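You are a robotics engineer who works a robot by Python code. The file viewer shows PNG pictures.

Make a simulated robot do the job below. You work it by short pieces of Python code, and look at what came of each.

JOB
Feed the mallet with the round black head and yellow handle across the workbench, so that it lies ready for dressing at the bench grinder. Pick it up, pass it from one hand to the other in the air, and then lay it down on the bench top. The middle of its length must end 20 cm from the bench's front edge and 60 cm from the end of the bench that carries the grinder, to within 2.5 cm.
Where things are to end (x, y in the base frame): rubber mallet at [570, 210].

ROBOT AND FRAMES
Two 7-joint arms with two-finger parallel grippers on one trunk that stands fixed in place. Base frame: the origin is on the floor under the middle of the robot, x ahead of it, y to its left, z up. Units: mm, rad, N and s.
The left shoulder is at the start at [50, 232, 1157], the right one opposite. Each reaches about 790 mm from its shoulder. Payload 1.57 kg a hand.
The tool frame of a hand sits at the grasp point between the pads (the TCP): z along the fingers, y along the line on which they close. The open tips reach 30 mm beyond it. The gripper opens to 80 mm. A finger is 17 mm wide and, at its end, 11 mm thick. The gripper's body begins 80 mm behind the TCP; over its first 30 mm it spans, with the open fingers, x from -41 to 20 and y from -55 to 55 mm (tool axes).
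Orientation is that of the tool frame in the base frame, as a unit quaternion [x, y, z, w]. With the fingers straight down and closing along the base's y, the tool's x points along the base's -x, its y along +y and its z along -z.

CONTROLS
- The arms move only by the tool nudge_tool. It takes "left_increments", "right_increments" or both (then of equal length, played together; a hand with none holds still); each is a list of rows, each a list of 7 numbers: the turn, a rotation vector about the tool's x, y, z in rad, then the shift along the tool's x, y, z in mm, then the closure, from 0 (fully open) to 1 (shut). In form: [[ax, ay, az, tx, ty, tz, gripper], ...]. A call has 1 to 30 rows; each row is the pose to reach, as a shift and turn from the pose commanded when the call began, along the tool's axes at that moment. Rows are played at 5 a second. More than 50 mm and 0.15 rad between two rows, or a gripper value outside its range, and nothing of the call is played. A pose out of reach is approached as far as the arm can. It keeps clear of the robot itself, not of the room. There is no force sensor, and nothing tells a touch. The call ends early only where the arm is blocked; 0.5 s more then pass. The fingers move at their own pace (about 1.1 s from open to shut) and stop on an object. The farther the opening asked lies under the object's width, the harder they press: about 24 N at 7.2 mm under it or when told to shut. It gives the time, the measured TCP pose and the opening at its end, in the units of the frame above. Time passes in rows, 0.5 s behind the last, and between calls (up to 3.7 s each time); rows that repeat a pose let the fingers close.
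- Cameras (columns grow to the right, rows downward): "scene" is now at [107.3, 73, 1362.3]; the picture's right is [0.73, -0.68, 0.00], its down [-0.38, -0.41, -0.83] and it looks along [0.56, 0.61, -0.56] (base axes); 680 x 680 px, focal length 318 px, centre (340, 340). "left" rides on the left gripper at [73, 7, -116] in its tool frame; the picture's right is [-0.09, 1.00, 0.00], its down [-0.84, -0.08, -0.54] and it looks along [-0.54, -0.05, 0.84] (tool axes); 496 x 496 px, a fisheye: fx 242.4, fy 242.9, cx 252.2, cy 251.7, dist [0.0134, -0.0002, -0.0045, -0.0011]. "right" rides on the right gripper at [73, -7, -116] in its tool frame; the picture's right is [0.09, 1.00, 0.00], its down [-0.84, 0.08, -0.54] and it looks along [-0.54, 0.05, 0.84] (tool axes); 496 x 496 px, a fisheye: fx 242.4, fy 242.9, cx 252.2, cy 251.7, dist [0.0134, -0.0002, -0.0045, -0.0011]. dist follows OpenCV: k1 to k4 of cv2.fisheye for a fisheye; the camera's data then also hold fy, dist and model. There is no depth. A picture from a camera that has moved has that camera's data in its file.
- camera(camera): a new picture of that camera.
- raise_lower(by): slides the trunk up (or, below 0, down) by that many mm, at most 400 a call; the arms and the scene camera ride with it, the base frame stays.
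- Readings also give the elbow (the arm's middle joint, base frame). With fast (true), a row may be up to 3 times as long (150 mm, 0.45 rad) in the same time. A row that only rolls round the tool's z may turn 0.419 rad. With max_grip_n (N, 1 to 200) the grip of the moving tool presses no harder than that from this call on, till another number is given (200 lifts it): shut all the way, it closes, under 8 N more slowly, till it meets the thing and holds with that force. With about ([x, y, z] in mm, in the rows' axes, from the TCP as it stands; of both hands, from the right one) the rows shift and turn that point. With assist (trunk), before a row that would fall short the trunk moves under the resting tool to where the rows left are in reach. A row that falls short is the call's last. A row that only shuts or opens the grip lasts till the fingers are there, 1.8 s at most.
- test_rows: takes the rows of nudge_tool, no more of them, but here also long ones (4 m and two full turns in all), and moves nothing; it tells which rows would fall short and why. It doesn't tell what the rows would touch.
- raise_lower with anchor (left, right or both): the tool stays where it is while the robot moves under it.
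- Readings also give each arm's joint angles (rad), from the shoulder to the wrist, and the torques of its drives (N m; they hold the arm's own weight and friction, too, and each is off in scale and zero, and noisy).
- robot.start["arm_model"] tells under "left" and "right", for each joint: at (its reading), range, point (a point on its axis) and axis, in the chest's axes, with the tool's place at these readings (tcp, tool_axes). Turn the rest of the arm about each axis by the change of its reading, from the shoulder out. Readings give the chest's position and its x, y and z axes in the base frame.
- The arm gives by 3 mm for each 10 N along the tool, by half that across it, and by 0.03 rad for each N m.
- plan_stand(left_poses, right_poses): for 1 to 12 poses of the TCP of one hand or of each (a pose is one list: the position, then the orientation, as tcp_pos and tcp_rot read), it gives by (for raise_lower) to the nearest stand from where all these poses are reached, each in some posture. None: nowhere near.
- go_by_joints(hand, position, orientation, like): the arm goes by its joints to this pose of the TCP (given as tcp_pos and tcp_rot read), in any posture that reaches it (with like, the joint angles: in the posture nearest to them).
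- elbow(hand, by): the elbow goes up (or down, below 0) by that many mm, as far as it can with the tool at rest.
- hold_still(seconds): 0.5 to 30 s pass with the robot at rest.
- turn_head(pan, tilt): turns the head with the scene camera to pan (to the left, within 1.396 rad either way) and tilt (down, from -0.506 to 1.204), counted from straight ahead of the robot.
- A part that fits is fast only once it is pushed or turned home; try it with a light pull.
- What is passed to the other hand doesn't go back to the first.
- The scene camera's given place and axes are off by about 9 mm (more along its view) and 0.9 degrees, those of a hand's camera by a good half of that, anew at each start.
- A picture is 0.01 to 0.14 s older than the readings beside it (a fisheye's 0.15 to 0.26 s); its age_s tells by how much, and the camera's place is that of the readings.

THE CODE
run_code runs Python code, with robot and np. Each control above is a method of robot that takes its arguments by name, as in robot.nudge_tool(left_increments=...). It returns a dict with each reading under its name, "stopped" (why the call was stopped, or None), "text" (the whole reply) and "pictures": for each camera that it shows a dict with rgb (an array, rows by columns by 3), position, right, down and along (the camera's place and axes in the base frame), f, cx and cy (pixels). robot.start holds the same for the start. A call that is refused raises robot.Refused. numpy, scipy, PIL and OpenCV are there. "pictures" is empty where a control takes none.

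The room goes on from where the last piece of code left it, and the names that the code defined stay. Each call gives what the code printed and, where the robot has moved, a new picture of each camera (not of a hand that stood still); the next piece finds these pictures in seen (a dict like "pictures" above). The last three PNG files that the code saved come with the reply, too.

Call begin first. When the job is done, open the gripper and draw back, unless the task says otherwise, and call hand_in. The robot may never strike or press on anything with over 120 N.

Request:
begin()

```text
The code runs in /workdir/runs/start0.
time: 0.0
left_tcp_pos: [353.4, 461.4, 1176.3]
left_tcp_rot: [-0.001, 1.0, 0.0, 0.0]
left_width: 79.6
left_joint angles: [-0.026, 2.173, 0.222, 1.538, 2.176, -1.745, 0.101]
left_joint torques: [4.56, 9.12, 4.26, -3.1, 0.03, 0.05, 0.19]
left_elbow: [74.3, 469.7, 1326.6]
right_tcp_pos: [343.4, 57.9, 1224.8]
right_tcp_rot: [0.0, 1.0, 0.0, 0.0]
right_width: 79.9
right_joint angles: [2.091, -0.061, -1.227, 1.229, 2.0, -1.998, 1.478]
right_joint torques: [8.45, 1.72, 3.72, -2.45, 0.02, 0.0, -0.02]
right_elbow: [298.6, -193.9, 1308.0]
trunk travel left (down, up): [-325.0, 118.0]
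chest position: [0.4, -1.6, 1155.9]
chest axes: [[1.0, -0.0002, 0.0], [0.0002, 1.0, 0.0], [0.0, 0.0, 1.0]]
head pan, tilt: [0.826, 0.59]
at 0 s; pictures: scene, right, left
```

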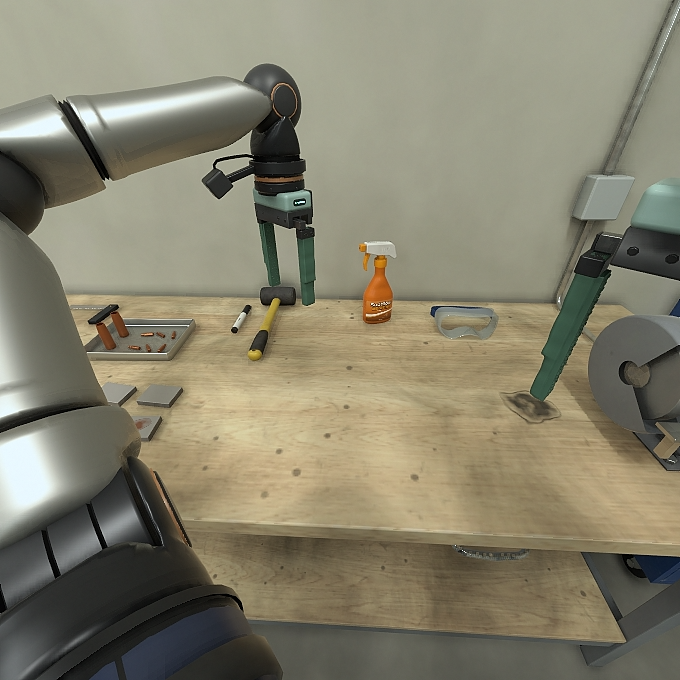

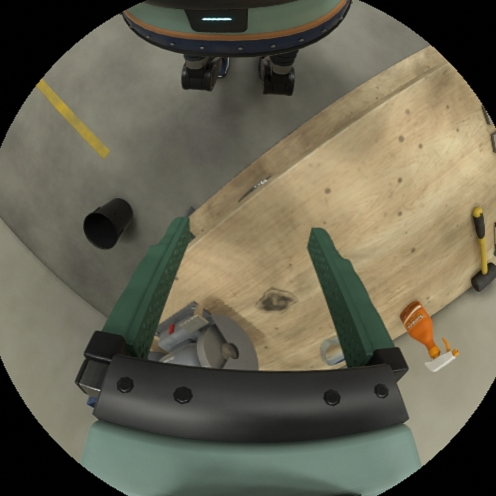

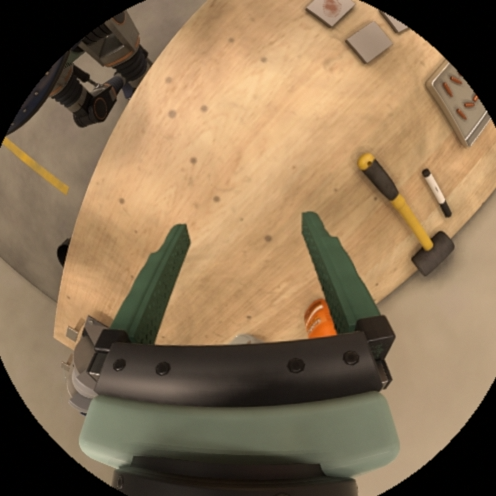

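```python
import json
from PIL import Image
s=robot.start
print(s.keys())
for k,v in s['pictures'].items():
    print(k,{a:(b if a!='rgb' else b.shape) for a,b in v.items()})
print(s['arm_model'])
Image.fromarray(s['pictures']['scene']['rgb']).resize((1360,1360),Image.LANCZOS).save('a.png')
Image.fromarray(s['pictures']['left']['rgb']).resize((1240,1240),Image.LANCZOS).save('b.png')
```

```text
dict_keys(['stopped', 'text', 'time', 'left_tcp_pos', 'left_tcp_rot', 'left_width', 'left_joint angles', 'left_joint torques', 'left_elbow', 'right_tcp_pos', 'right_tcp_rot', 'right_width', 'right_joint angles', 'right_joint torques', 'right_elbow', 'trunk travel left (down, up)', 'chest position', 'chest axes', 'head pan, tilt', 'pictures', 'arm_model'])
scene {'position': array([ 107.3,   73. , 1362.3]), 'right': array([ 0.735 , -0.6781,  0.    ]), 'down': array([-0.377 , -0.4087, -0.8312]), 'along': array([ 0.5636,  0.6109, -0.556 ]), 'f': 318.1, 'cx': 340.0, 'cy': 340.0, 'age_s': 0.039, 'rgb': (680, 680, 3)}
right {'position': array([ 268.7,   52.6, 1340.8]), 'right': array([-0.0917,  0.9958, -0.0014]), 'down': array([0.8363, 0.0777, 0.5428]), 'along': array([ 0.5406,  0.0485, -0.8399]), 'f': 242.4, 'cx': 252.2, 'cy': 251.7, 'fy': 242.9, 'dist': array([ 0.0134, -0.0002, -0.0045, -0.0011]), 'model': 'fisheye', 'age_s': 0.253, 'rgb': (496, 496, 3)}
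left {'position': array([ 280. ,  467.8, 1292.3]), 'right': array([ 9.000e-02,  9.959e-01, -3.000e-04]), 'down': array([ 0.836 , -0.0754,  0.5435]), 'along': array([ 0.5412, -0.0491, -0.8395]), 'f': 242.4, 'cx': 252.2, 'cy': 251.7, 'fy': 242.9, 'dist': array([ 0.0134, -0.0002, -0.0045, -0.0011]), 'model': 'fisheye', 'age_s': 0.181, 'rgb': (496, 496, 3)}
{'left': {'at': [-0.02583, 2.17276, 0.22235, 1.53798, 2.17625, -1.74533, 0.10123], 'range': [[-1.15192, 2.96706], [-0.40143, 2.56563], [-2.56563, 2.56563], [0.03491, 2.51327], [-2.86234, 2.86234], [-2.00713, 2.00713], [-3.00197, 3.00197]], 'point': [[50.0, 167.7, 0.0], [50.0, 232.1, 0.0], [51.3, 304.9, 50.0], [73.9, 472.3, 169.8], [162.9, 480.0, 197.0], [352.8, 461.0, 230.9], [352.9, 461.0, 175.9]], 'axis': [[0.0, -1.0, 0.0], [0.9997, 0.0, -0.0259], [-0.0147, -0.8242, -0.5661], [0.1997, 0.5523, -0.8094], [-0.9797, 0.0978, -0.1749], [-0.0993, -0.9951, -0.0004], [-0.0013, -0.0003, 1.0]], 'slides': [False, False, False, False, False, False, False], 'tcp': [353.1, 461.1, 20.9], 'tool_axes': [[-1.0, -0.0018, -0.0013], [-0.0018, 1.0, 0.0003], [0.0013, 0.0003, -1.0]]}, 'right': {'at': [2.0909, -0.06144, -1.22644, 1.22871, 1.9998, -1.99875, 1.4776], 'range': [[-1.15192, 2.96706], [-0.40143, 2.56563], [-2.56563, 2.56563], [0.03491, 2.51327], [-2.86234, 2.86234], [-2.00713, 2.00713], [-3.00197, 3.00197]], 'point': [[50.0, -167.7, 0.0], [50.0, -232.1, 0.0], [126.5, -226.7, 43.8], [300.7, -195.2, 151.4], [326.3, -117.8, 196.8], [342.8, 57.8, 277.3], [342.8, 57.8, 222.3]], 'axis': [[0.0, -1.0, 0.0], [0.4969, 0.0, -0.8678], [0.8661, 0.0614, 0.496], [-0.4498, -0.337, 0.8272], [0.0852, 0.9057, 0.4153], [0.9956, -0.0937, 0.0002], [0.0002, 0.0002, -1.0]], 'slides': [False, False, False, False, False, False, False], 'tcp': [342.8, 57.8, 67.3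], 'tool_axes': [[-1.0, 0.0006, -0.0002], [0.0006, 1.0, 0.0002], [0.0002, 0.0002, -1.0]]}}
at 0 s; pictures: a.png, b.png
```

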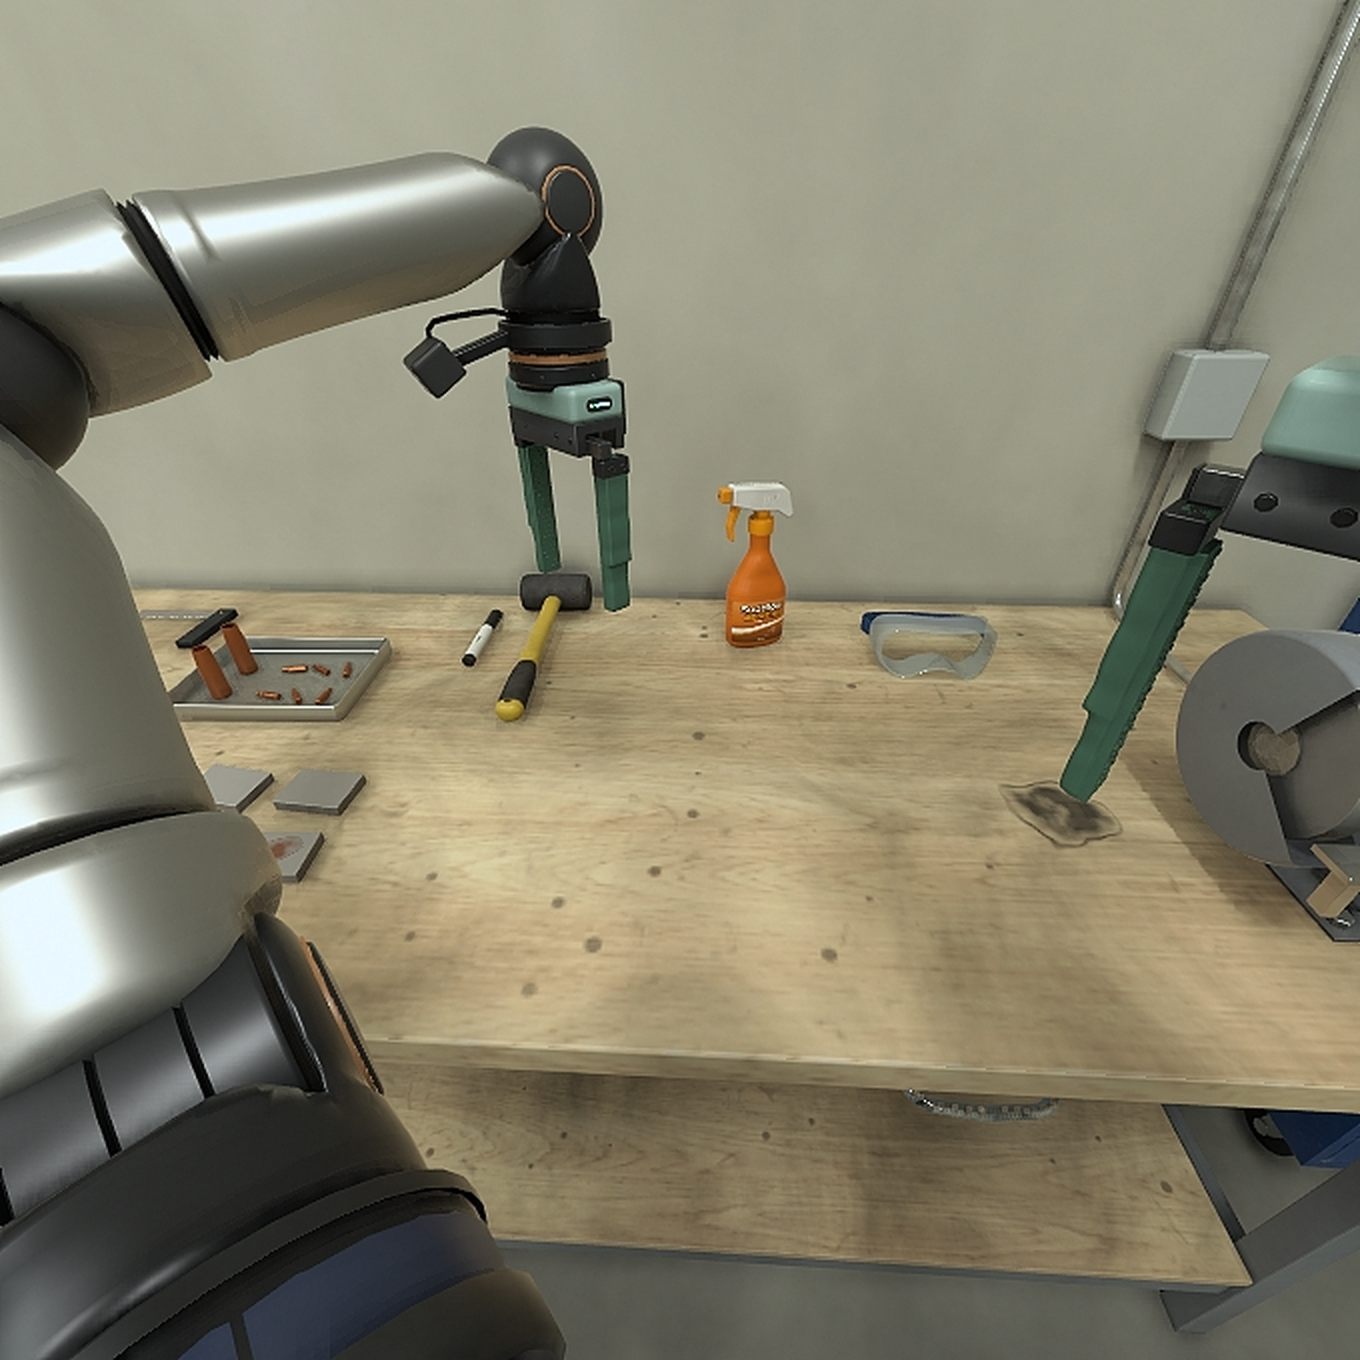

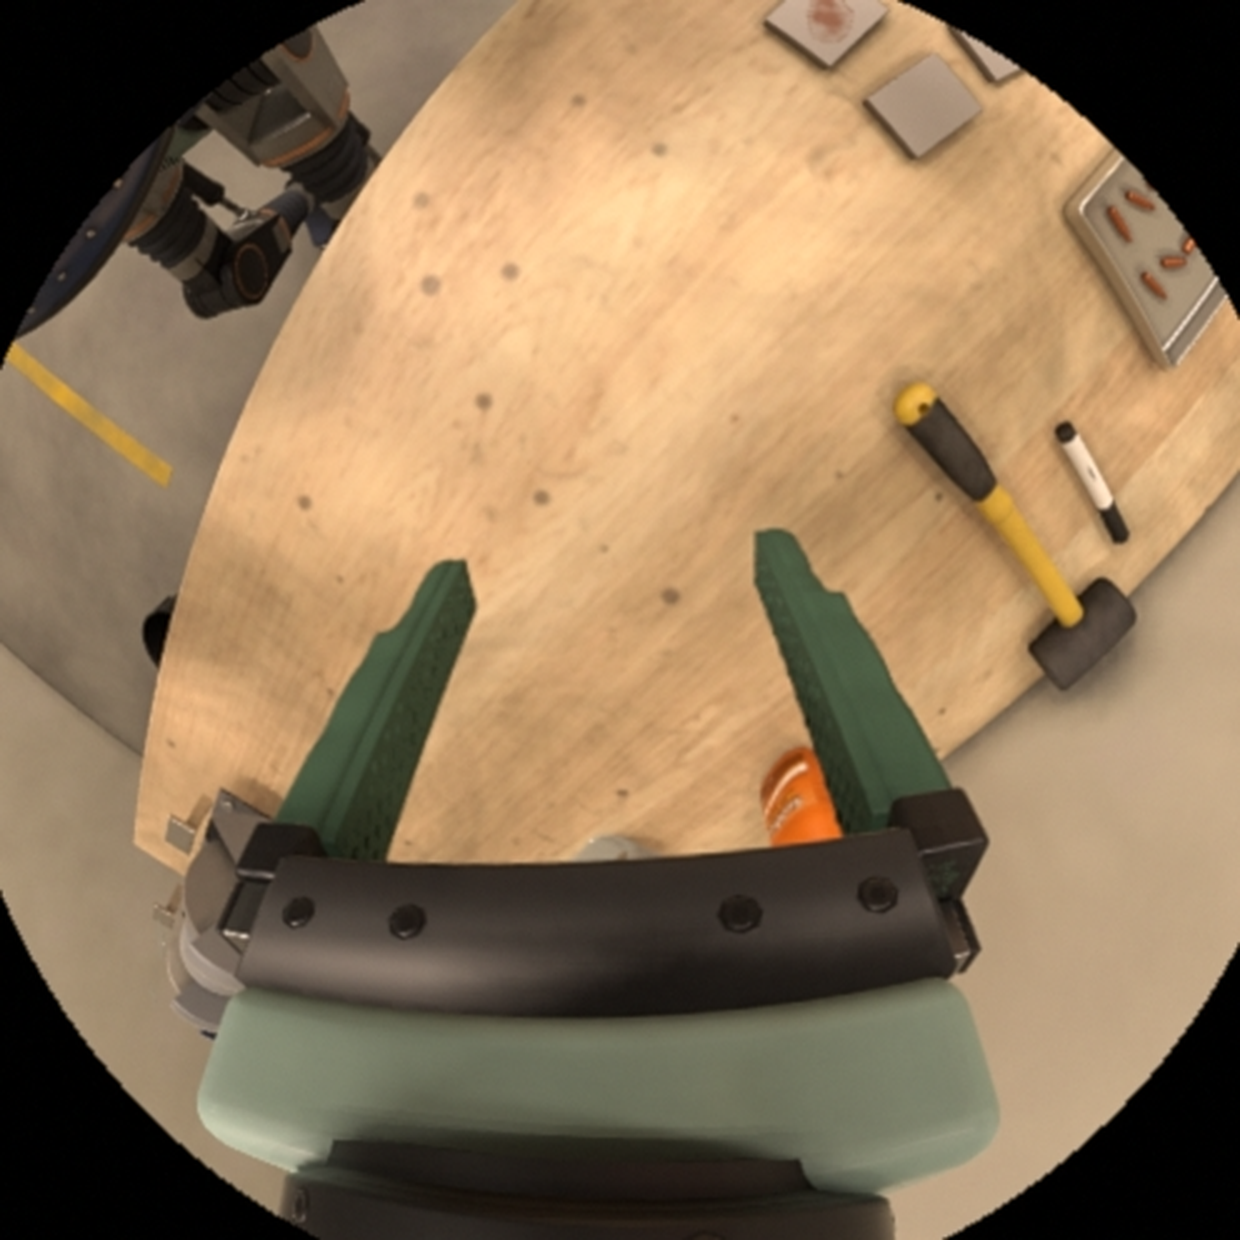

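```python
import cv2
from scipy.spatial.transform import Rotation as Rot
np.set_printoptions(precision=3,suppress=True,linewidth=150)
def ray(c,u,v):
    if c.get('model')=='fisheye':
        x=(u-c['cx'])/c['f']; y=(v-c['cy'])/c['fy']
        td=np.hypot(x,y); k=c['dist']; t=td
        for _ in range(20):
            t=td/(1+k[0]*t**2+k[1]*t**4+k[2]*t**6+k[3]*t**8)
        s_=np.sin(t)/td if td>1e-9 else 1
        d=np.array([x*s_,y*s_,np.cos(t)])
    else:
        d=np.array([(u-c['cx'])/c['f'],(v-c['cy'])/c['f'],1.])
    w=d[0]*np.array(c['right'])+d[1]*np.array(c['down'])+d[2]*np.array(c['along'])
    return np.array(c['position'],float),w/np.linalg.norm(w)
def proj(c,P):
    P=np.atleast_2d(np.array(P,float))-c['position']
    x=P@c['right'];y=P@c['down'];z=P@c['along']
    if c.get('model')=='fisheye':
        r=np.hypot(x,y);t=np.arctan2(r,z);k=c['dist']
        td=t*(1+k[0]*t**2+k[1]*t**4+k[2]*t**6+k[3]*t**8)
        return np.stack([c['cx']+c['f']*td*x/r,c['cy']+c['fy']*td*y/r],1)
    return np.stack([c['cx']+c['f']*x/z,c['cy']+c['f']*y/z],1)
def onz(c,u,v,z):
    o,d=ray(c,u,v); return o+d*(z-o[2])/d[2]
def tri(obs):
    A=np.zeros((3,3));b=np.zeros(3);rs=[]
    for c,u,v in obs:
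        o,d=ray(c,u,v);M=np.eye(3)-np.outer(d,d);A+=M;b+=M@o;rs.append((o,M))
    p=np.linalg.solve(A,b)
    return p,[round(float(np.linalg.norm(M@(p-o))),1) for o,M in rs]
S0=s['pictures']['scene'];L0=s['pictures']['left'];R0=s['pictures']['right']
def a2(u,v,k): return ((u+.5)/k-.5,(v+.5)/k-.5)
pairs={'k1':((698,736),(670,596)),'k2':((693,814),(541,497)),'k3':((655,871),(484,402)),'k4':((558,902),(510,271)),'k5':((593,944),(431,286)),'k6':((829,955),(304,502)),'k7':((432,876),(659,149)),'k8':((410,936),(579,101)),
'butt':((509,709),(915,405)),'head':((556,591),(1083,634)),'neck':((552,604),(1070,614))}
for k,(a,b) in pairs.items():
    print(k,*tri([(S0,*a2(*a,2)),(L0,*a2(*b,2.5))]))
```

```text
k1 [503.511 475.612 907.371] [2.1, 2.1]
k2 [418.127 393.286 905.321] [1.2, 1.2]
k3 [346.739 366.108 904.823] [0.0, 0.0]
k4 [264.676 395.745 906.593] [0.7, 0.7]
k5 [264.241 344.49  904.658] [1.3, 1.3]
k6 [395.89  211.939 902.09 ] [0.5, 0.5]
k7 [198.015 491.623 908.774] [1.1, 1.1]
k8 [159.994 448.625 906.193] [1.9, 1.9]
butt [362.222 642.047 927.173] [0.8, 0.8]
head [539.846 815.032 955.11 ] [4.9, 4.9]
neck [524.773 802.656 944.554] [3.7, 3.7]
at 0 s; pictures: none, as the robot has not moved
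```

```python
ZB=903
for n,(u,v) in {'f1':(380,1040),'f2':(800,1061),'f3':(1355,1085),'b1':(140,590),'b2':(700,600),'b3':(1240,610),'end2':(1275,630),'stain':(1060,812),'bottle':(755,640),'gog':(930,675),'gr1':(1266,868),'gr2':(1335,940),'mk1':(468,662),'mk2':(497,614)}.items():
    print(n,onz(S0,*a2(u,v,2),ZB))
for n,(u,v) in {'corner':(134,845),'e2':(185,875),'f':(215,480),'f0':(515,5),'f1':(330,240)}.items():
    print(n,onz(L0,*a2(u,v,2.5),ZB))
print(proj(S0,[570,210,ZB]),proj(R0,[570,210,ZB]))
Image.fromarray(R0['rgb']).resize((1240,1240),Image.LANCZOS).save('a.png')
```

```text
f1 [108.823 386.567 903.   ]
f2 [314.977 177.276 903.   ]
f3 [574.506 -82.803 903.   ]
b1 [  99.736 1379.399  903.   ]
b2 [753.045 726.894 903.   ]
b3 [1346.677  132.249  903.   ]
end2 [1307.379   82.081  903.   ]
stain [690.483 149.947 903.   ]
bottle [722.336 581.988 903.   ]
gog [822.934 364.659 903.   ]
gr1 [754.655  -3.617 903.   ]
gr2 [705.63 -57.04 903.  ]
mk1 [391.485 806.457 903.   ]
mk2 [490.127 904.434 903.   ]
corner [ 852.734 -349.405  903.   ]
e2 [ 912.701 -273.627  903.   ]
f [363.606 134.78  903.   ]
f0 [ 82.833 415.815 903.   ]
f1 [217.819 279.545 903.   ]
[[471.084 420.257]] [[309.53  263.466]]
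at 0 s; pictures: a.png
```

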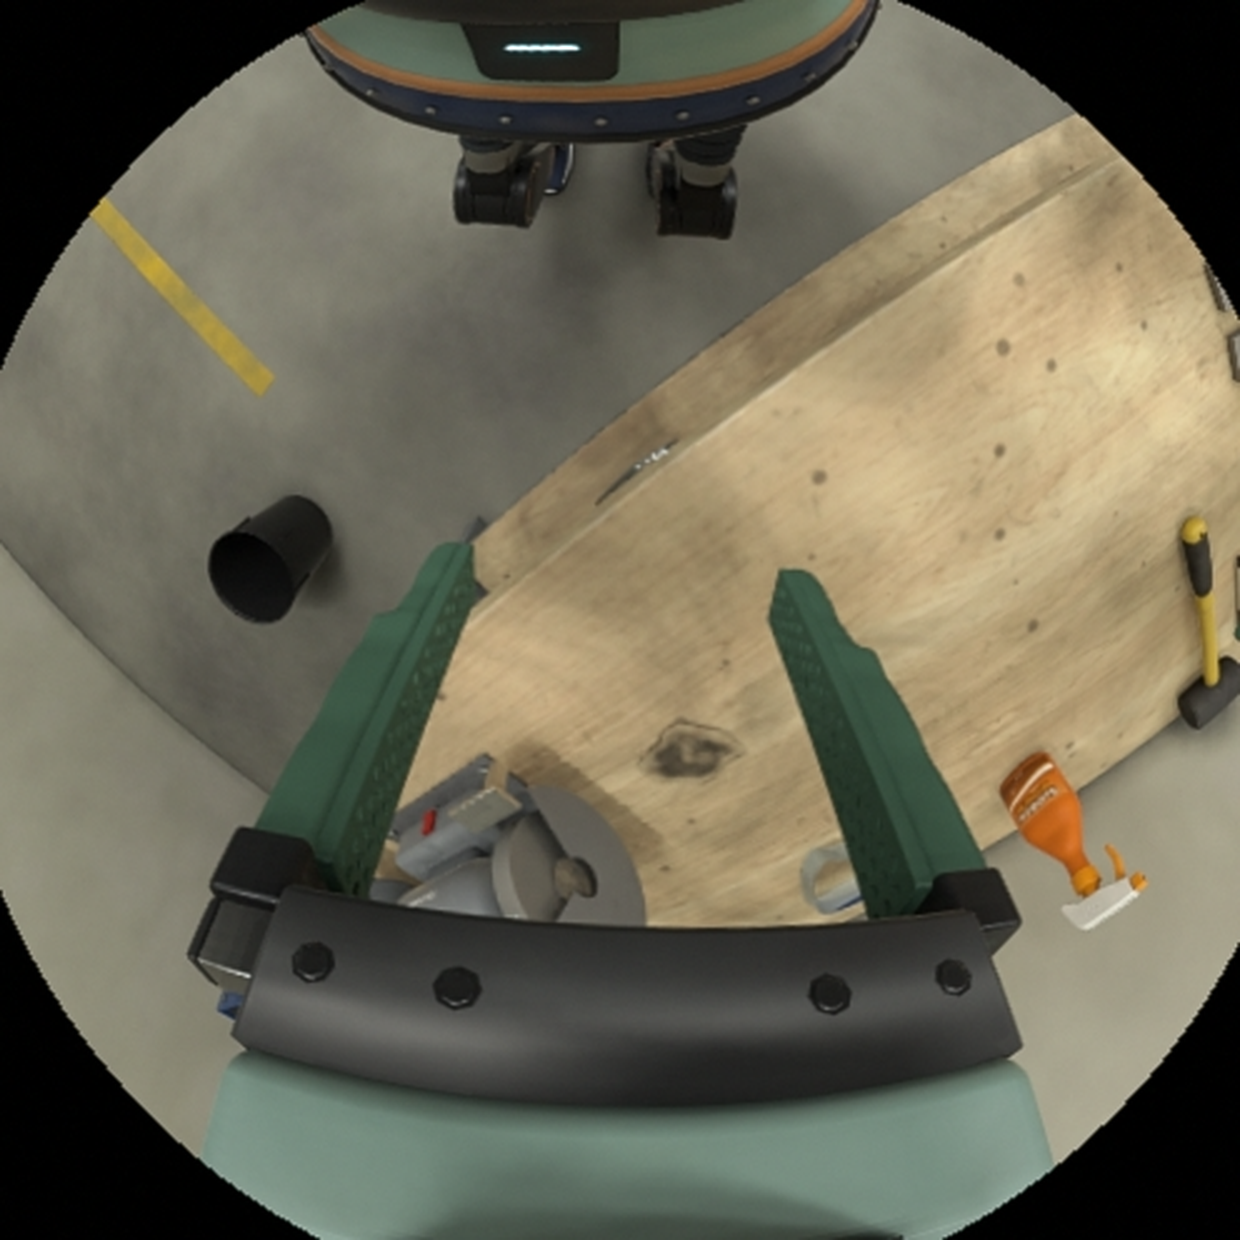

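```python
from scipy.optimize import least_squares
AM=s['arm_model']
def fk(hand,q,chest=(0.4,-1.6,1155.9),pts=False):
    m=AM[hand];Rm=np.eye(3);t=np.zeros(3);P=[]
    for i in range(7):
        p=np.array(m['point'][i]);a=np.array(m['axis'][i]);a=a/np.linalg.norm(a)
        P.append(Rm@p+t+chest)
        Ri=Rot.from_rotvec(a*(q[i]-m['at'][i])).as_matrix()
        t=Rm@(p-Ri@p)+t;Rm=Rm@Ri
    pos=Rm@np.array(m['tcp'])+t+chest
    Rt=Rm@np.array(m['tool_axes']).T
    return (pos,Rt,np.array(P)) if pts else (pos,Rt)
def ik(hand,pos,Rt,q0,cz=1155.9,w=0.02):
    rg=np.array(AM[hand]['range']);q0=np.clip(q0,rg[:,0]+.021,rg[:,1]-.021)
    def f(q):
        p,R_=fk(hand,q,(0.4,-1.6,cz))
        return np.r_[(p-pos)/10,Rot.from_matrix(R_@Rt.T).as_rotvec()*20,w*(q-q0)]
    r=least_squares(f,q0,bounds=(rg[:,0]+.02,rg[:,1]-.02))
    return r.x,np.linalg.norm(r.fun[:6])
def frame(z,x):
    z=np.array(z,float);z/=np.linalg.norm(z);x=np.array(x,float);x=x-z*(x@z);x/=np.linalg.norm(x)
    return np.stack([x,np.cross(z,x),z],1)
UP=np.array([0,0,1.])
def hv(deg): return np.array([np.cos(np.radians(deg)),np.sin(np.radians(deg)),0])
def lean(az,th,flip):
    # fingers lean th deg from straight down toward azimuth az; flip: camera on the upper side
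    th=np.radians(th);z=hv(az)*np.sin(th)-UP*np.cos(th)
    return frame(z,hv(az) if flip else -hv(az))
def quat(R_): return Rot.from_matrix(R_).as_quat().tolist()
qL=np.array(s['left_joint angles']);qR=np.array(s['right_joint angles'])
head=np.array([538,815,930.])
for sdist in (55,70,85):
  for th in (30,35,40,45,50):
    p=head-hv(44.5)*sdist
    out=[]
    for cz in (1156,1110,1070):
        q,e=ik('left',p,lean(44.5,th,True),qL+np.array([0,0,0,0,0,0,-2]),cz)
        out.append((round(e,2),round(q[3],2)))
    print(sdist,th,out,q)
print(robot.plan_stand(left_poses=[list(head-hv(44.5)*70)+quat(lean(44.5,42,True))]))
```

```text
55 30 [(np.float64(3.66), np.float64(0.71)), (np.float64(2.78), np.float64(0.59)), (np.float64(2.49), np.float64(0.51))] [-1.132  2.092  0.538  0.509  2.135 -0.874 -2.982]
55 35 [(np.float64(1.19), np.float64(0.42)), (np.float64(1.76), np.float64(0.61)), (np.float64(1.42), np.float64(0.53))] [-1.132  2.074  0.546  0.533  2.118 -0.806 -2.982]
55 40 [(np.float64(0.23), np.float64(0.46)), (np.float64(0.81), np.float64(0.64)), (np.float64(0.4), np.float64(0.56))] [-1.132  2.051  0.559  0.561  2.095 -0.731 -2.982]
55 45 [(np.float64(0.0), np.float64(0.62)), (np.float64(0.0), np.float64(0.68)), (np.float64(0.0), np.float64(0.69))] [-1.023  2.028  0.393  0.687  2.082 -0.587 -2.903]
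55 50 [(np.float64(0.0), np.float64(0.75)), (np.float64(0.0), np.float64(0.81)), (np.float64(0.0), np.float64(0.83))] [-0.917  1.99   0.294  0.826  1.891 -0.453 -2.712]
70 30 [(np.float64(2.48), np.float64(0.71)), (np.float64(1.67), np.float64(0.6)), (np.float64(1.44), np.float64(0.53))] [-1.132  2.062  0.639  0.526  2.043 -0.929 -2.982]
70 35 [(np.float64(0.19), np.float64(0.48)), (np.float64(0.08), np.float64(0.51)), (np.float64(0.38), np.float64(0.56))] [-1.132  2.035  0.667  0.558  2.006 -0.864 -2.982]
70 40 [(np.float64(0.0), np.float64(0.66)), (np.float64(0.0), np.float64(0.7)), (np.float64(0.0), np.float64(0.7))] [-0.971  2.027  0.376  0.702  2.09  -0.696 -2.92 ]
70 45 [(np.float64(0.0), np.float64(0.8)), (np.float64(0.0), np.float64(0.84)), (np.float64(0.0), np.float64(0.85))] [-0.85   1.98   0.285  0.852  1.909 -0.57  -2.755]
70 50 [(np.float64(0.0), np.float64(0.9)), (np.float64(0.0), np.float64(0.95)), (np.float64(0.0), np.float64(0.96))] [-0.754  1.952  0.184  0.965  1.705 -0.455 -2.553]
85 30 [(np.float64(0.23), np.float64(0.5)), (np.float64(0.6), np.float64(0.61)), (np.float64(0.44), np.float64(0.56))] [-1.132  2.025  0.751  0.555  1.941 -0.986 -2.982]
85 35 [(np.float64(0.0), np.float64(0.68)), (np.float64(0.0), np.float64(0.71)), (np.float64(0.0), np.float64(0.7))] [-0.937  2.031  0.366  0.701  2.108 -0.806 -2.941]
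85 40 [(np.float64(0.0), np.float64(0.83)), (np.float64(0.0), np.float64(0.86)), (np.float64(0.0), np.float64(0.86))] [-0.802  1.977  0.28   0.863  1.933 -0.684 -2.793]
85 45 [(np.float64(0.0), np.float64(0.94)), (np.float64(0.0), np.float64(0.98)), (np.float64(0.0), np.float64(0.99))] [-0.689  1.937  0.189  0.986  1.747 -0.578 -2.627]
85 50 [(np.float64(0.0), np.float64(1.02)), (np.float64(0.0), np.float64(1.07)), (np.float64(0.0), np.float64(1.08))] [-0.596  1.905  0.101  1.084  1.522 -0.489 -2.423]
{'stopped': None, 'text': 'by: None', 'by': None, 'pictures': {}}
at 0 s; pictures: scene
```

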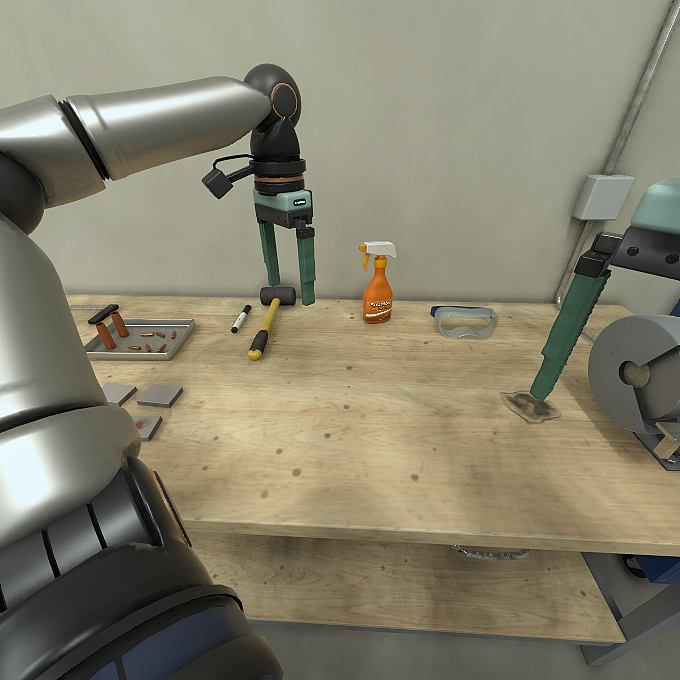

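```python
for sdist in (55,70,85,110,140):
  o=[]
  for th in (20,30,40,45,50,60):
    p=head-hv(44.5)*sdist
    o.append((th,robot.plan_stand(left_poses=[list(p)+quat(lean(44.5,th,True))])['by'],robot.plan_stand(left_poses=[list(p)+quat(lean(44.5,th,False))])['by']))
  print(sdist,o)
st=dict(s)
def pose(hand): return np.array(st[hand+'_tcp_pos'],float),Rot.from_quat(st[hand+'_tcp_rot']).as_matrix()
def rel(p0,R0_,p,R_,g): return list(map(float,np.r_[Rot.from_matrix(R0_.T@R_).as_rotvec(),R0_.T@(p-p0),g]))
p0,R0_=pose('left')
r=robot.test_rows(left_increments=[rel(p0,R0_,np.array([400,660,1080.]),lean(44.5,45,True),0),rel(p0,R0_,head-hv(44.5)*70,lean(44.5,45,True),0)])
print(r['text'])
```

```text
55 [(20, None, None), (30, None, None), (40, None, None), (45, None, None), (50, -100.0, -100.0), (60, -100.0, -100.0)]
70 [(20, None, None), (30, None, None), (40, None, None), (45, -100.0, -100.0), (50, -100.0, -100.0), (60, -100.0, -100.0)]
85 [(20, None, None), (30, None, None), (40, 0.0, 0.0), (45, -100.0, -100.0), (50, -100.0, -100.0), (60, -100.0, -100.0)]
110 [(20, None, None), (30, 0.0, 0.0), (40, 0.0, 0.0), (45, -100.0, -100.0), (50, -100.0, -100.0), (60, -100.0, -100.0)]
140 [(20, 0.0, 0.0), (30, 0.0, 0.0), (40, 0.0, 0.0), (45, -100.0, -100.0), (50, -100.0, -100.0), (60, 0.0, 0.0)]
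every row is in reach
at 0 s; pictures: scene
```

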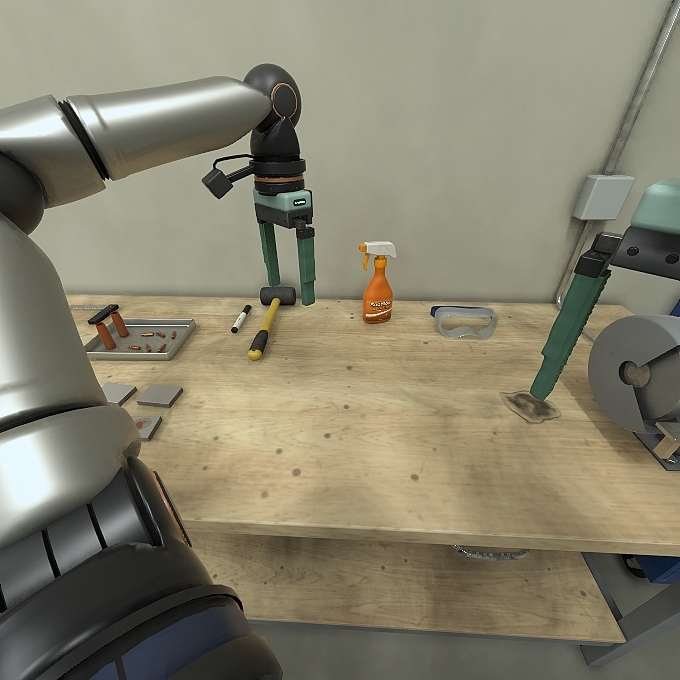

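```python
grip={'left':0.0,'right':0.0}
cmd={h:pose(h) for h in ('left','right')}
def upd(r):
    for k,v in r.items():
        if k not in('pictures','text'): st[k]=v
    return r
def show(r=None):
    for h in('left','right'):
        p,R_=pose(h)
        print(h,p,'z',R_[:,2],'x',R_[:,0],'w',st[h+'_width'],'err',p-cmd[h][0],Rot.from_matrix(R_@cmd[h][1].T).as_rotvec())
        print('   q',st[h+'_joint angles'],'tau',st[h+'_joint torques'],'elb',st[h+'_elbow'])
    print('chest',st['chest position'],'t',st['time'],'stopped',st.get('stopped'))
def path(p0,R0_,wps,step=25,astep=0.1):
    out=[];pa,Ra=p0,R0_
    for p,R_ in wps:
        p=np.array(p,float);rv=Rot.from_matrix(Ra.T@R_).as_rotvec()
        n=max(1,int(np.ceil(max(np.linalg.norm(p-pa)/step,np.linalg.norm(rv)/astep))))
        for i in range(1,n+1):
            out.append((pa+(p-pa)*i/n,Ra@Rot.from_rotvec(rv*i/n).as_matrix()))
        pa,Ra=p,R_
    return out
def test(hand,wps):
    p0,R0_=cmd[hand]
    return robot.test_rows(**{hand+'_increments':[rel(p0,R0_,np.array(p,float),R_,grip[hand]) for p,R_ in wps]})['text']
def move(hand,wps,step=25,astep=0.1,g=None,hold=0,**kw):
    if g is not None: grip[hand]=g
    P=path(*cmd[hand],wps,step,astep);P+= [P[-1]]*hold
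    while P:
        ch,P=P[:30],P[30:]
        p0,R0_=cmd[hand]
        r=upd(robot.nudge_tool(**{hand+'_increments':[rel(p0,R0_,p,R_,grip[hand]) for p,R_ in ch]},**kw))
        cmd[hand]=ch[-1]
        e=np.linalg.norm(pose(hand)[0]-cmd[hand][0])
        if r['stopped'] or e>12:
            print('STOP',r['text']);cmd[hand]=pose(hand);break
    return r
wps=[(np.array([353,520,1150.]),lean(112,0,True)),(np.array([370,600,1110.]),lean(44.5,10,True)),(np.array([420,690,1060.]),lean(44.5,25,True))]
print(test('left',wps))
r=move('left',wps,step=30,astep=0.12);print(r['text']);show()
```

```text
every row is in reach
time: 5.3
left_tcp_pos: [419.1, 691.4, 1060.9]
left_tcp_rot: [0.904, 0.369, 0.199, -0.082]
left_width: 79.6
left_joint angles: [-0.353, 1.822, 0.34, 1.133, 1.607, -1.257, -2.686]
left_joint torques: [5.57, 12.12, 4.64, -1.3, -0.18, 0.44, 0.26]
left_elbow: [92.8, 512.3, 1225.3]
right_tcp_pos: [343.4, 57.8, 1224.9]
right_tcp_rot: [0.001, 1.0, 0.0, 0.0]
right_width: 79.9
right_joint angles: [2.091, -0.061, -1.227, 1.229, 2.0, -1.998, 1.478]
right_joint torques: [8.33, 1.59, 3.77, -2.82, 0.03, -0.02, -0.03]
right_elbow: [298.6, -193.9, 1308.0]
left joints allow a turn about the tool's z of: [0.175, -5.585]
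trunk travel left (down, up): [-325.0, 118.0]
chest position: [0.3, -1.7, 1155.9]
chest axes: [[1.0, 0.0, 0.0001], [0.0, 1.0, 0.0001], [-0.0001, -0.0001, 1.0]]
head pan, tilt: [0.826, 0.59]
left [ 419.1  691.4 1060.9] z [ 0.299  0.295 -0.907] x [0.648 0.635 0.42 ] w 79.6 err [-0.9  1.4  0.9] [-0.001  0.003 -0.001]
   q [-0.353, 1.822, 0.34, 1.133, 1.607, -1.257, -2.686] tau [5.57, 12.12, 4.64, -1.3, -0.18, 0.44, 0.26] elb [92.8, 512.3, 1225.3]
right [ 343.4   57.8 1224.9] z [ 0.  0. -1.] x [-1.     0.002  0.   ] w 79.9 err [ 0.  -0.1  0.1] [ 0.     0.    -0.002]
   q [2.091, -0.061, -1.227, 1.229, 2.0, -1.998, 1.478] tau [8.33, 1.59, 3.77, -2.82, 0.03, -0.02, -0.03] elb [298.6, -193.9, 1308.0]
chest [0.3, -1.7, 1155.9] t 5.3 stopped None
at 5 s; pictures: scene, left
```

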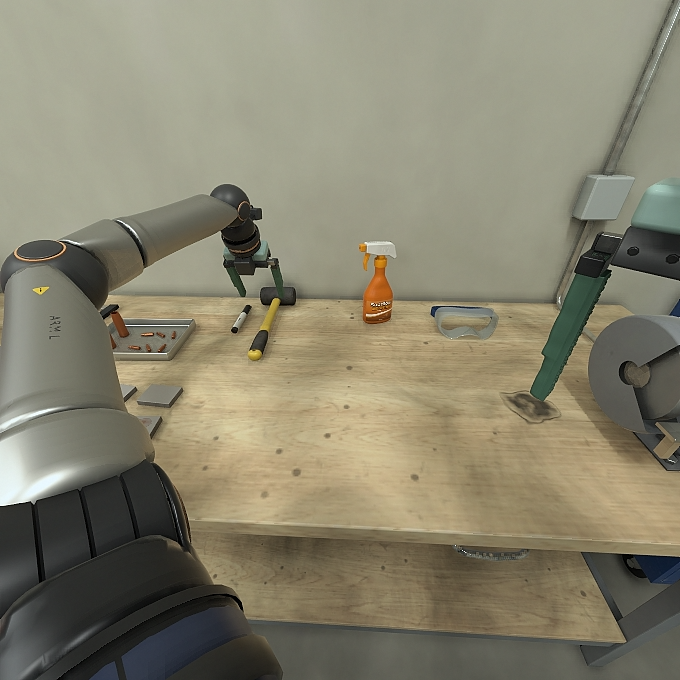

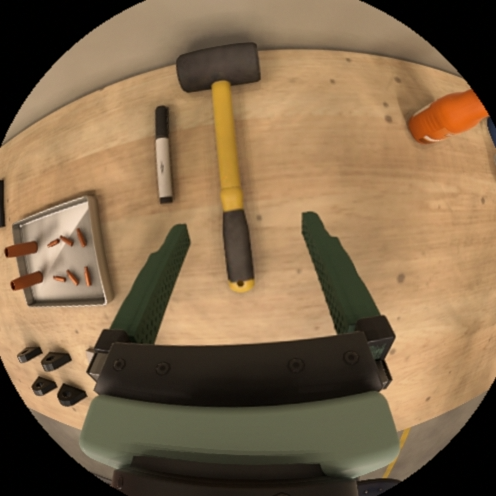

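```python
L1=seen['left'];S1=seen['scene']
def big(c,name,box=None,k=None):
    im=Image.fromarray(c['rgb'])
    if box: im=im.crop(box)
    k=k or 1200//max(im.size)
    im.resize((im.size[0]*k,im.size[1]*k),Image.BICUBIC).save(name);print(name,box,k)
big(L1,'a.png',(120,20,320,320),4)
wps=[(np.array([462,745,1010.]),lean(44.5,45,True))]
print(test('left',wps))
r=move('left',wps);show()
L2=robot.camera(camera='left')['pictures']['left']
big(L2,'b.png',(100,100,400,400),4)
```

```text
a.png (120, 20, 320, 320) 4
every row is in reach
left [ 461.5  745.  1012.8] z [ 0.509  0.495 -0.704] x [0.502 0.493 0.71 ] w 79.6 err [-0.5  0.   2.8] [ 0.001 -0.005 -0.003]
   q [-0.545, 1.765, 0.298, 1.14, 1.393, -0.716, -2.508] tau [5.85, 11.41, 4.63, -1.74, -0.27, 0.49, 0.26] elb [98.6, 519.2, 1202.3]
right [ 343.3   58.  1224.9] z [ 0.  0. -1.] x [-1.  0.  0.] w 79.9 err [-0.1  0.1  0.1] [0. 0. 0.]
   q [2.091, -0.061, -1.227, 1.229, 2.0, -1.998, 1.478] tau [8.39, 1.59, 3.74, -2.7, 0.02, -0.03, -0.03] elb [298.6, -193.9, 1308.0]
chest [0.3, -1.6, 1155.9] t 6.6 stopped None
b.png (100, 100, 400, 400) 4
at 7 s; pictures: scene, left, a.png, b.png
```

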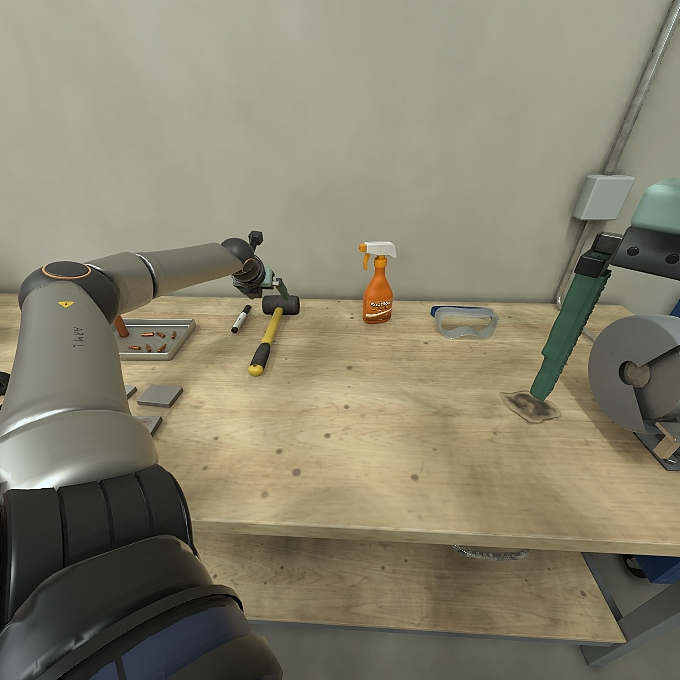

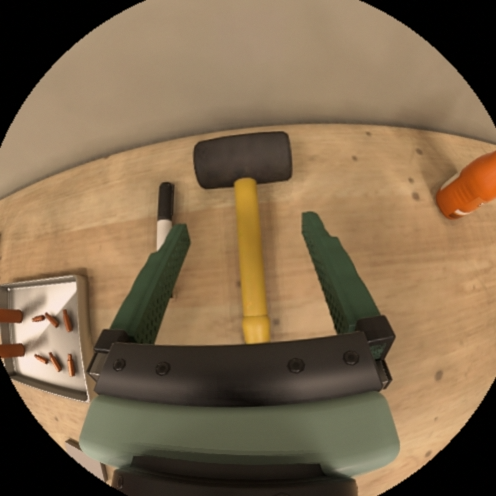

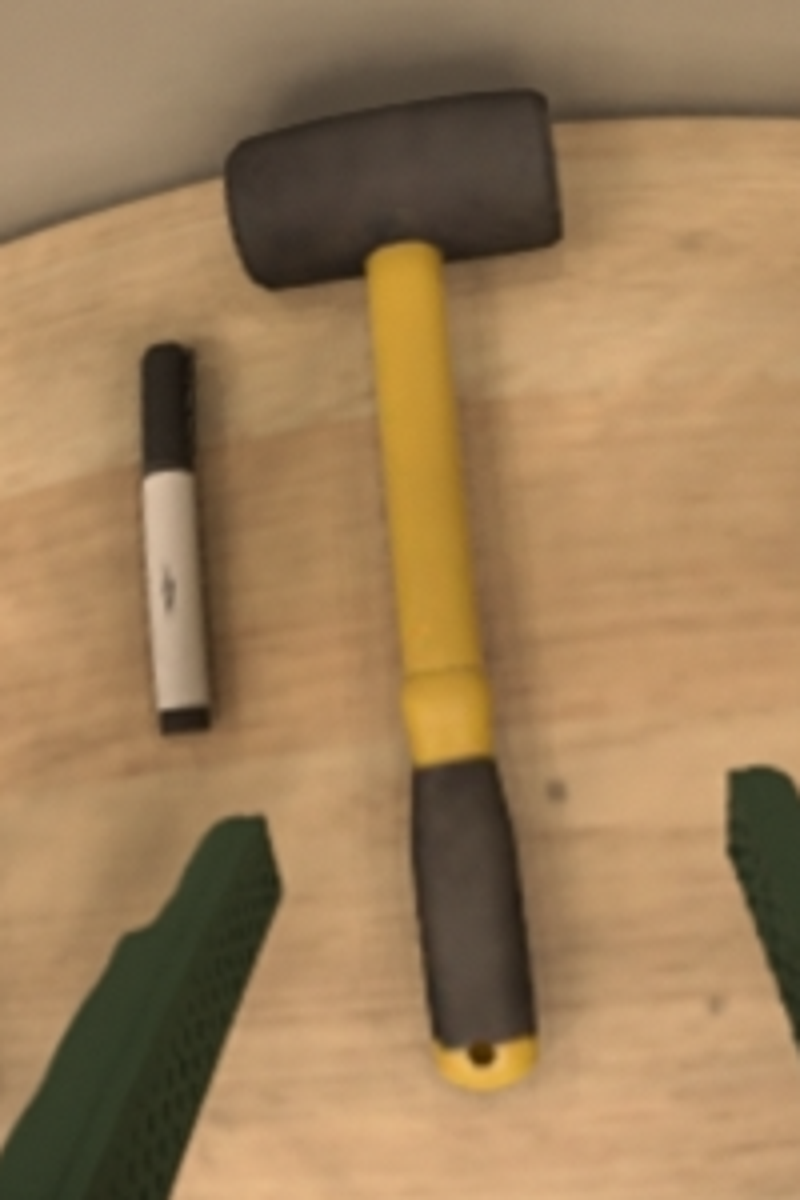

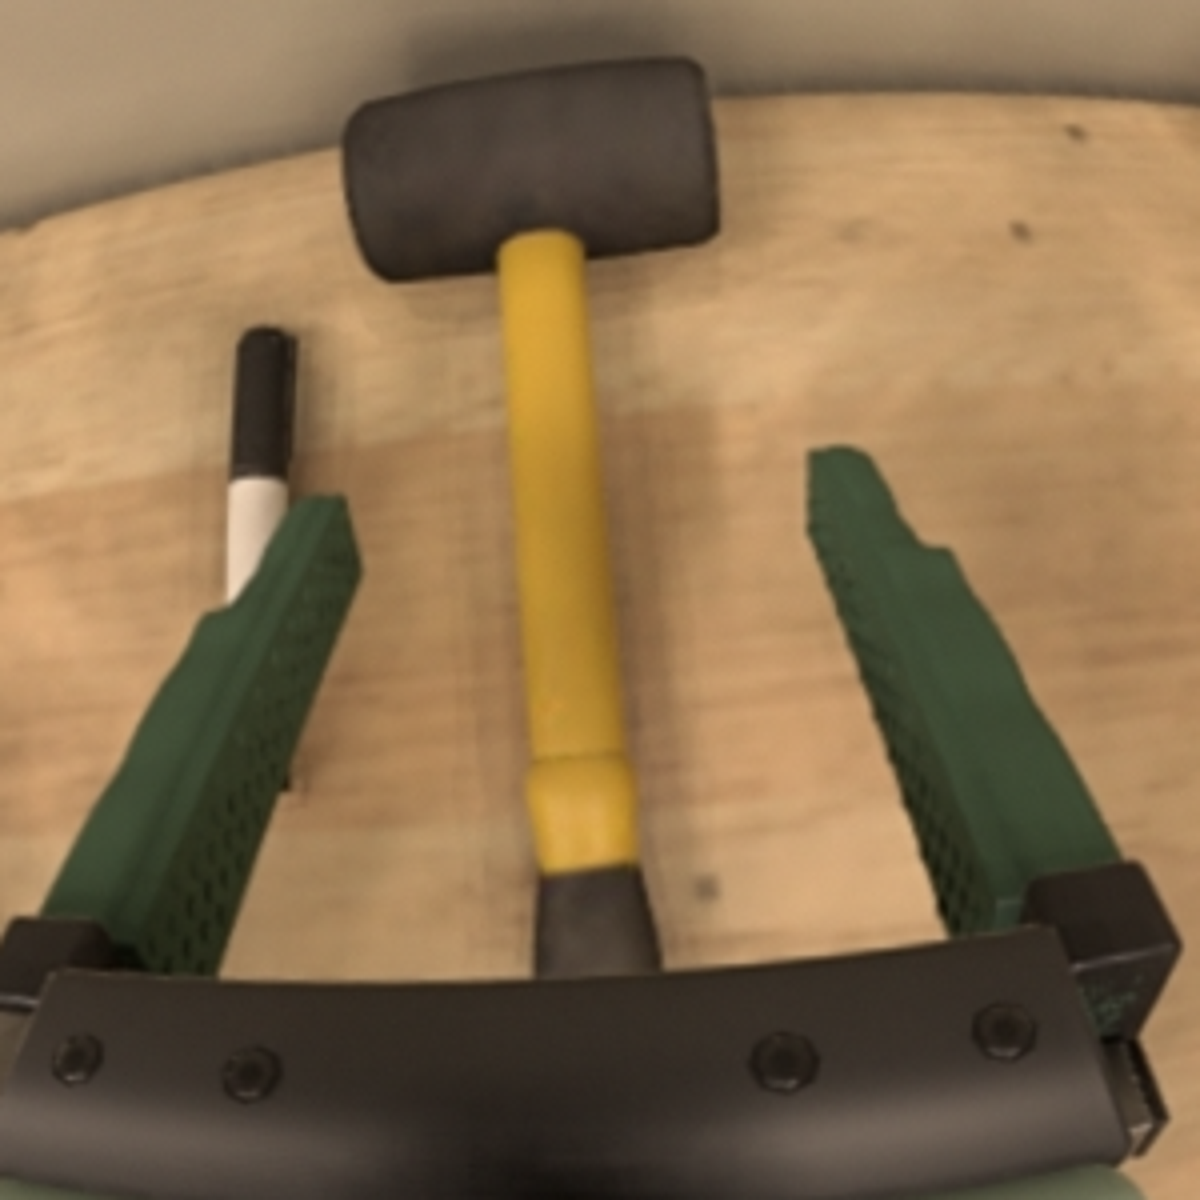

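```python
L3=seen['left'];S3=seen['scene']
upd(robot.hold_still(seconds=2))
L4=robot.camera(camera='left')['pictures']['left'];S4=robot.camera(camera='scene')['pictures']['scene']
im=np.hstack([c['rgb'][100:360,140:340] for c in (L2,L3,L4)])
Image.fromarray(im).resize((1500,650),Image.BICUBIC).save('a.png')
im=np.hstack([c['rgb'][260:400,210:330] for c in (S1,S3,S4)])
Image.fromarray(im).resize((1440,560),Image.BICUBIC).save('b.png')
big(L4,'c.png',(100,100,400,400),4)
show()
```

```text
c.png (100, 100, 400, 400) 4
left [ 461.4  744.7 1012.8] z [ 0.506  0.495 -0.707] x [0.503 0.496 0.708] w 79.6 err [-0.6 -0.3  2.8] [-0.001 -0.002 -0.001]
   q [-0.541, 1.763, 0.298, 1.141, 1.391, -0.717, -2.508] tau [5.8, 12.03, 4.99, -2.13, -0.2, 0.61, 0.18] elb [97.6, 517.5, 1201.9]
right [ 343.4   58.  1224.8] z [ 0.  0. -1.] x [-1.  0.  0.] w 79.9 err [0.  0.1 0. ] [0. 0. 0.]
   q [2.091, -0.061, -1.227, 1.229, 2.0, -1.998, 1.478] tau [8.47, 1.81, 3.84, -2.5, 0.03, 0.0, -0.01] elb [298.6, -193.9, 1308.0]
chest [0.4, -1.6, 1155.9] t 8.7 stopped None
at 9 s; pictures: scene, a.png, b.png, c.png
```

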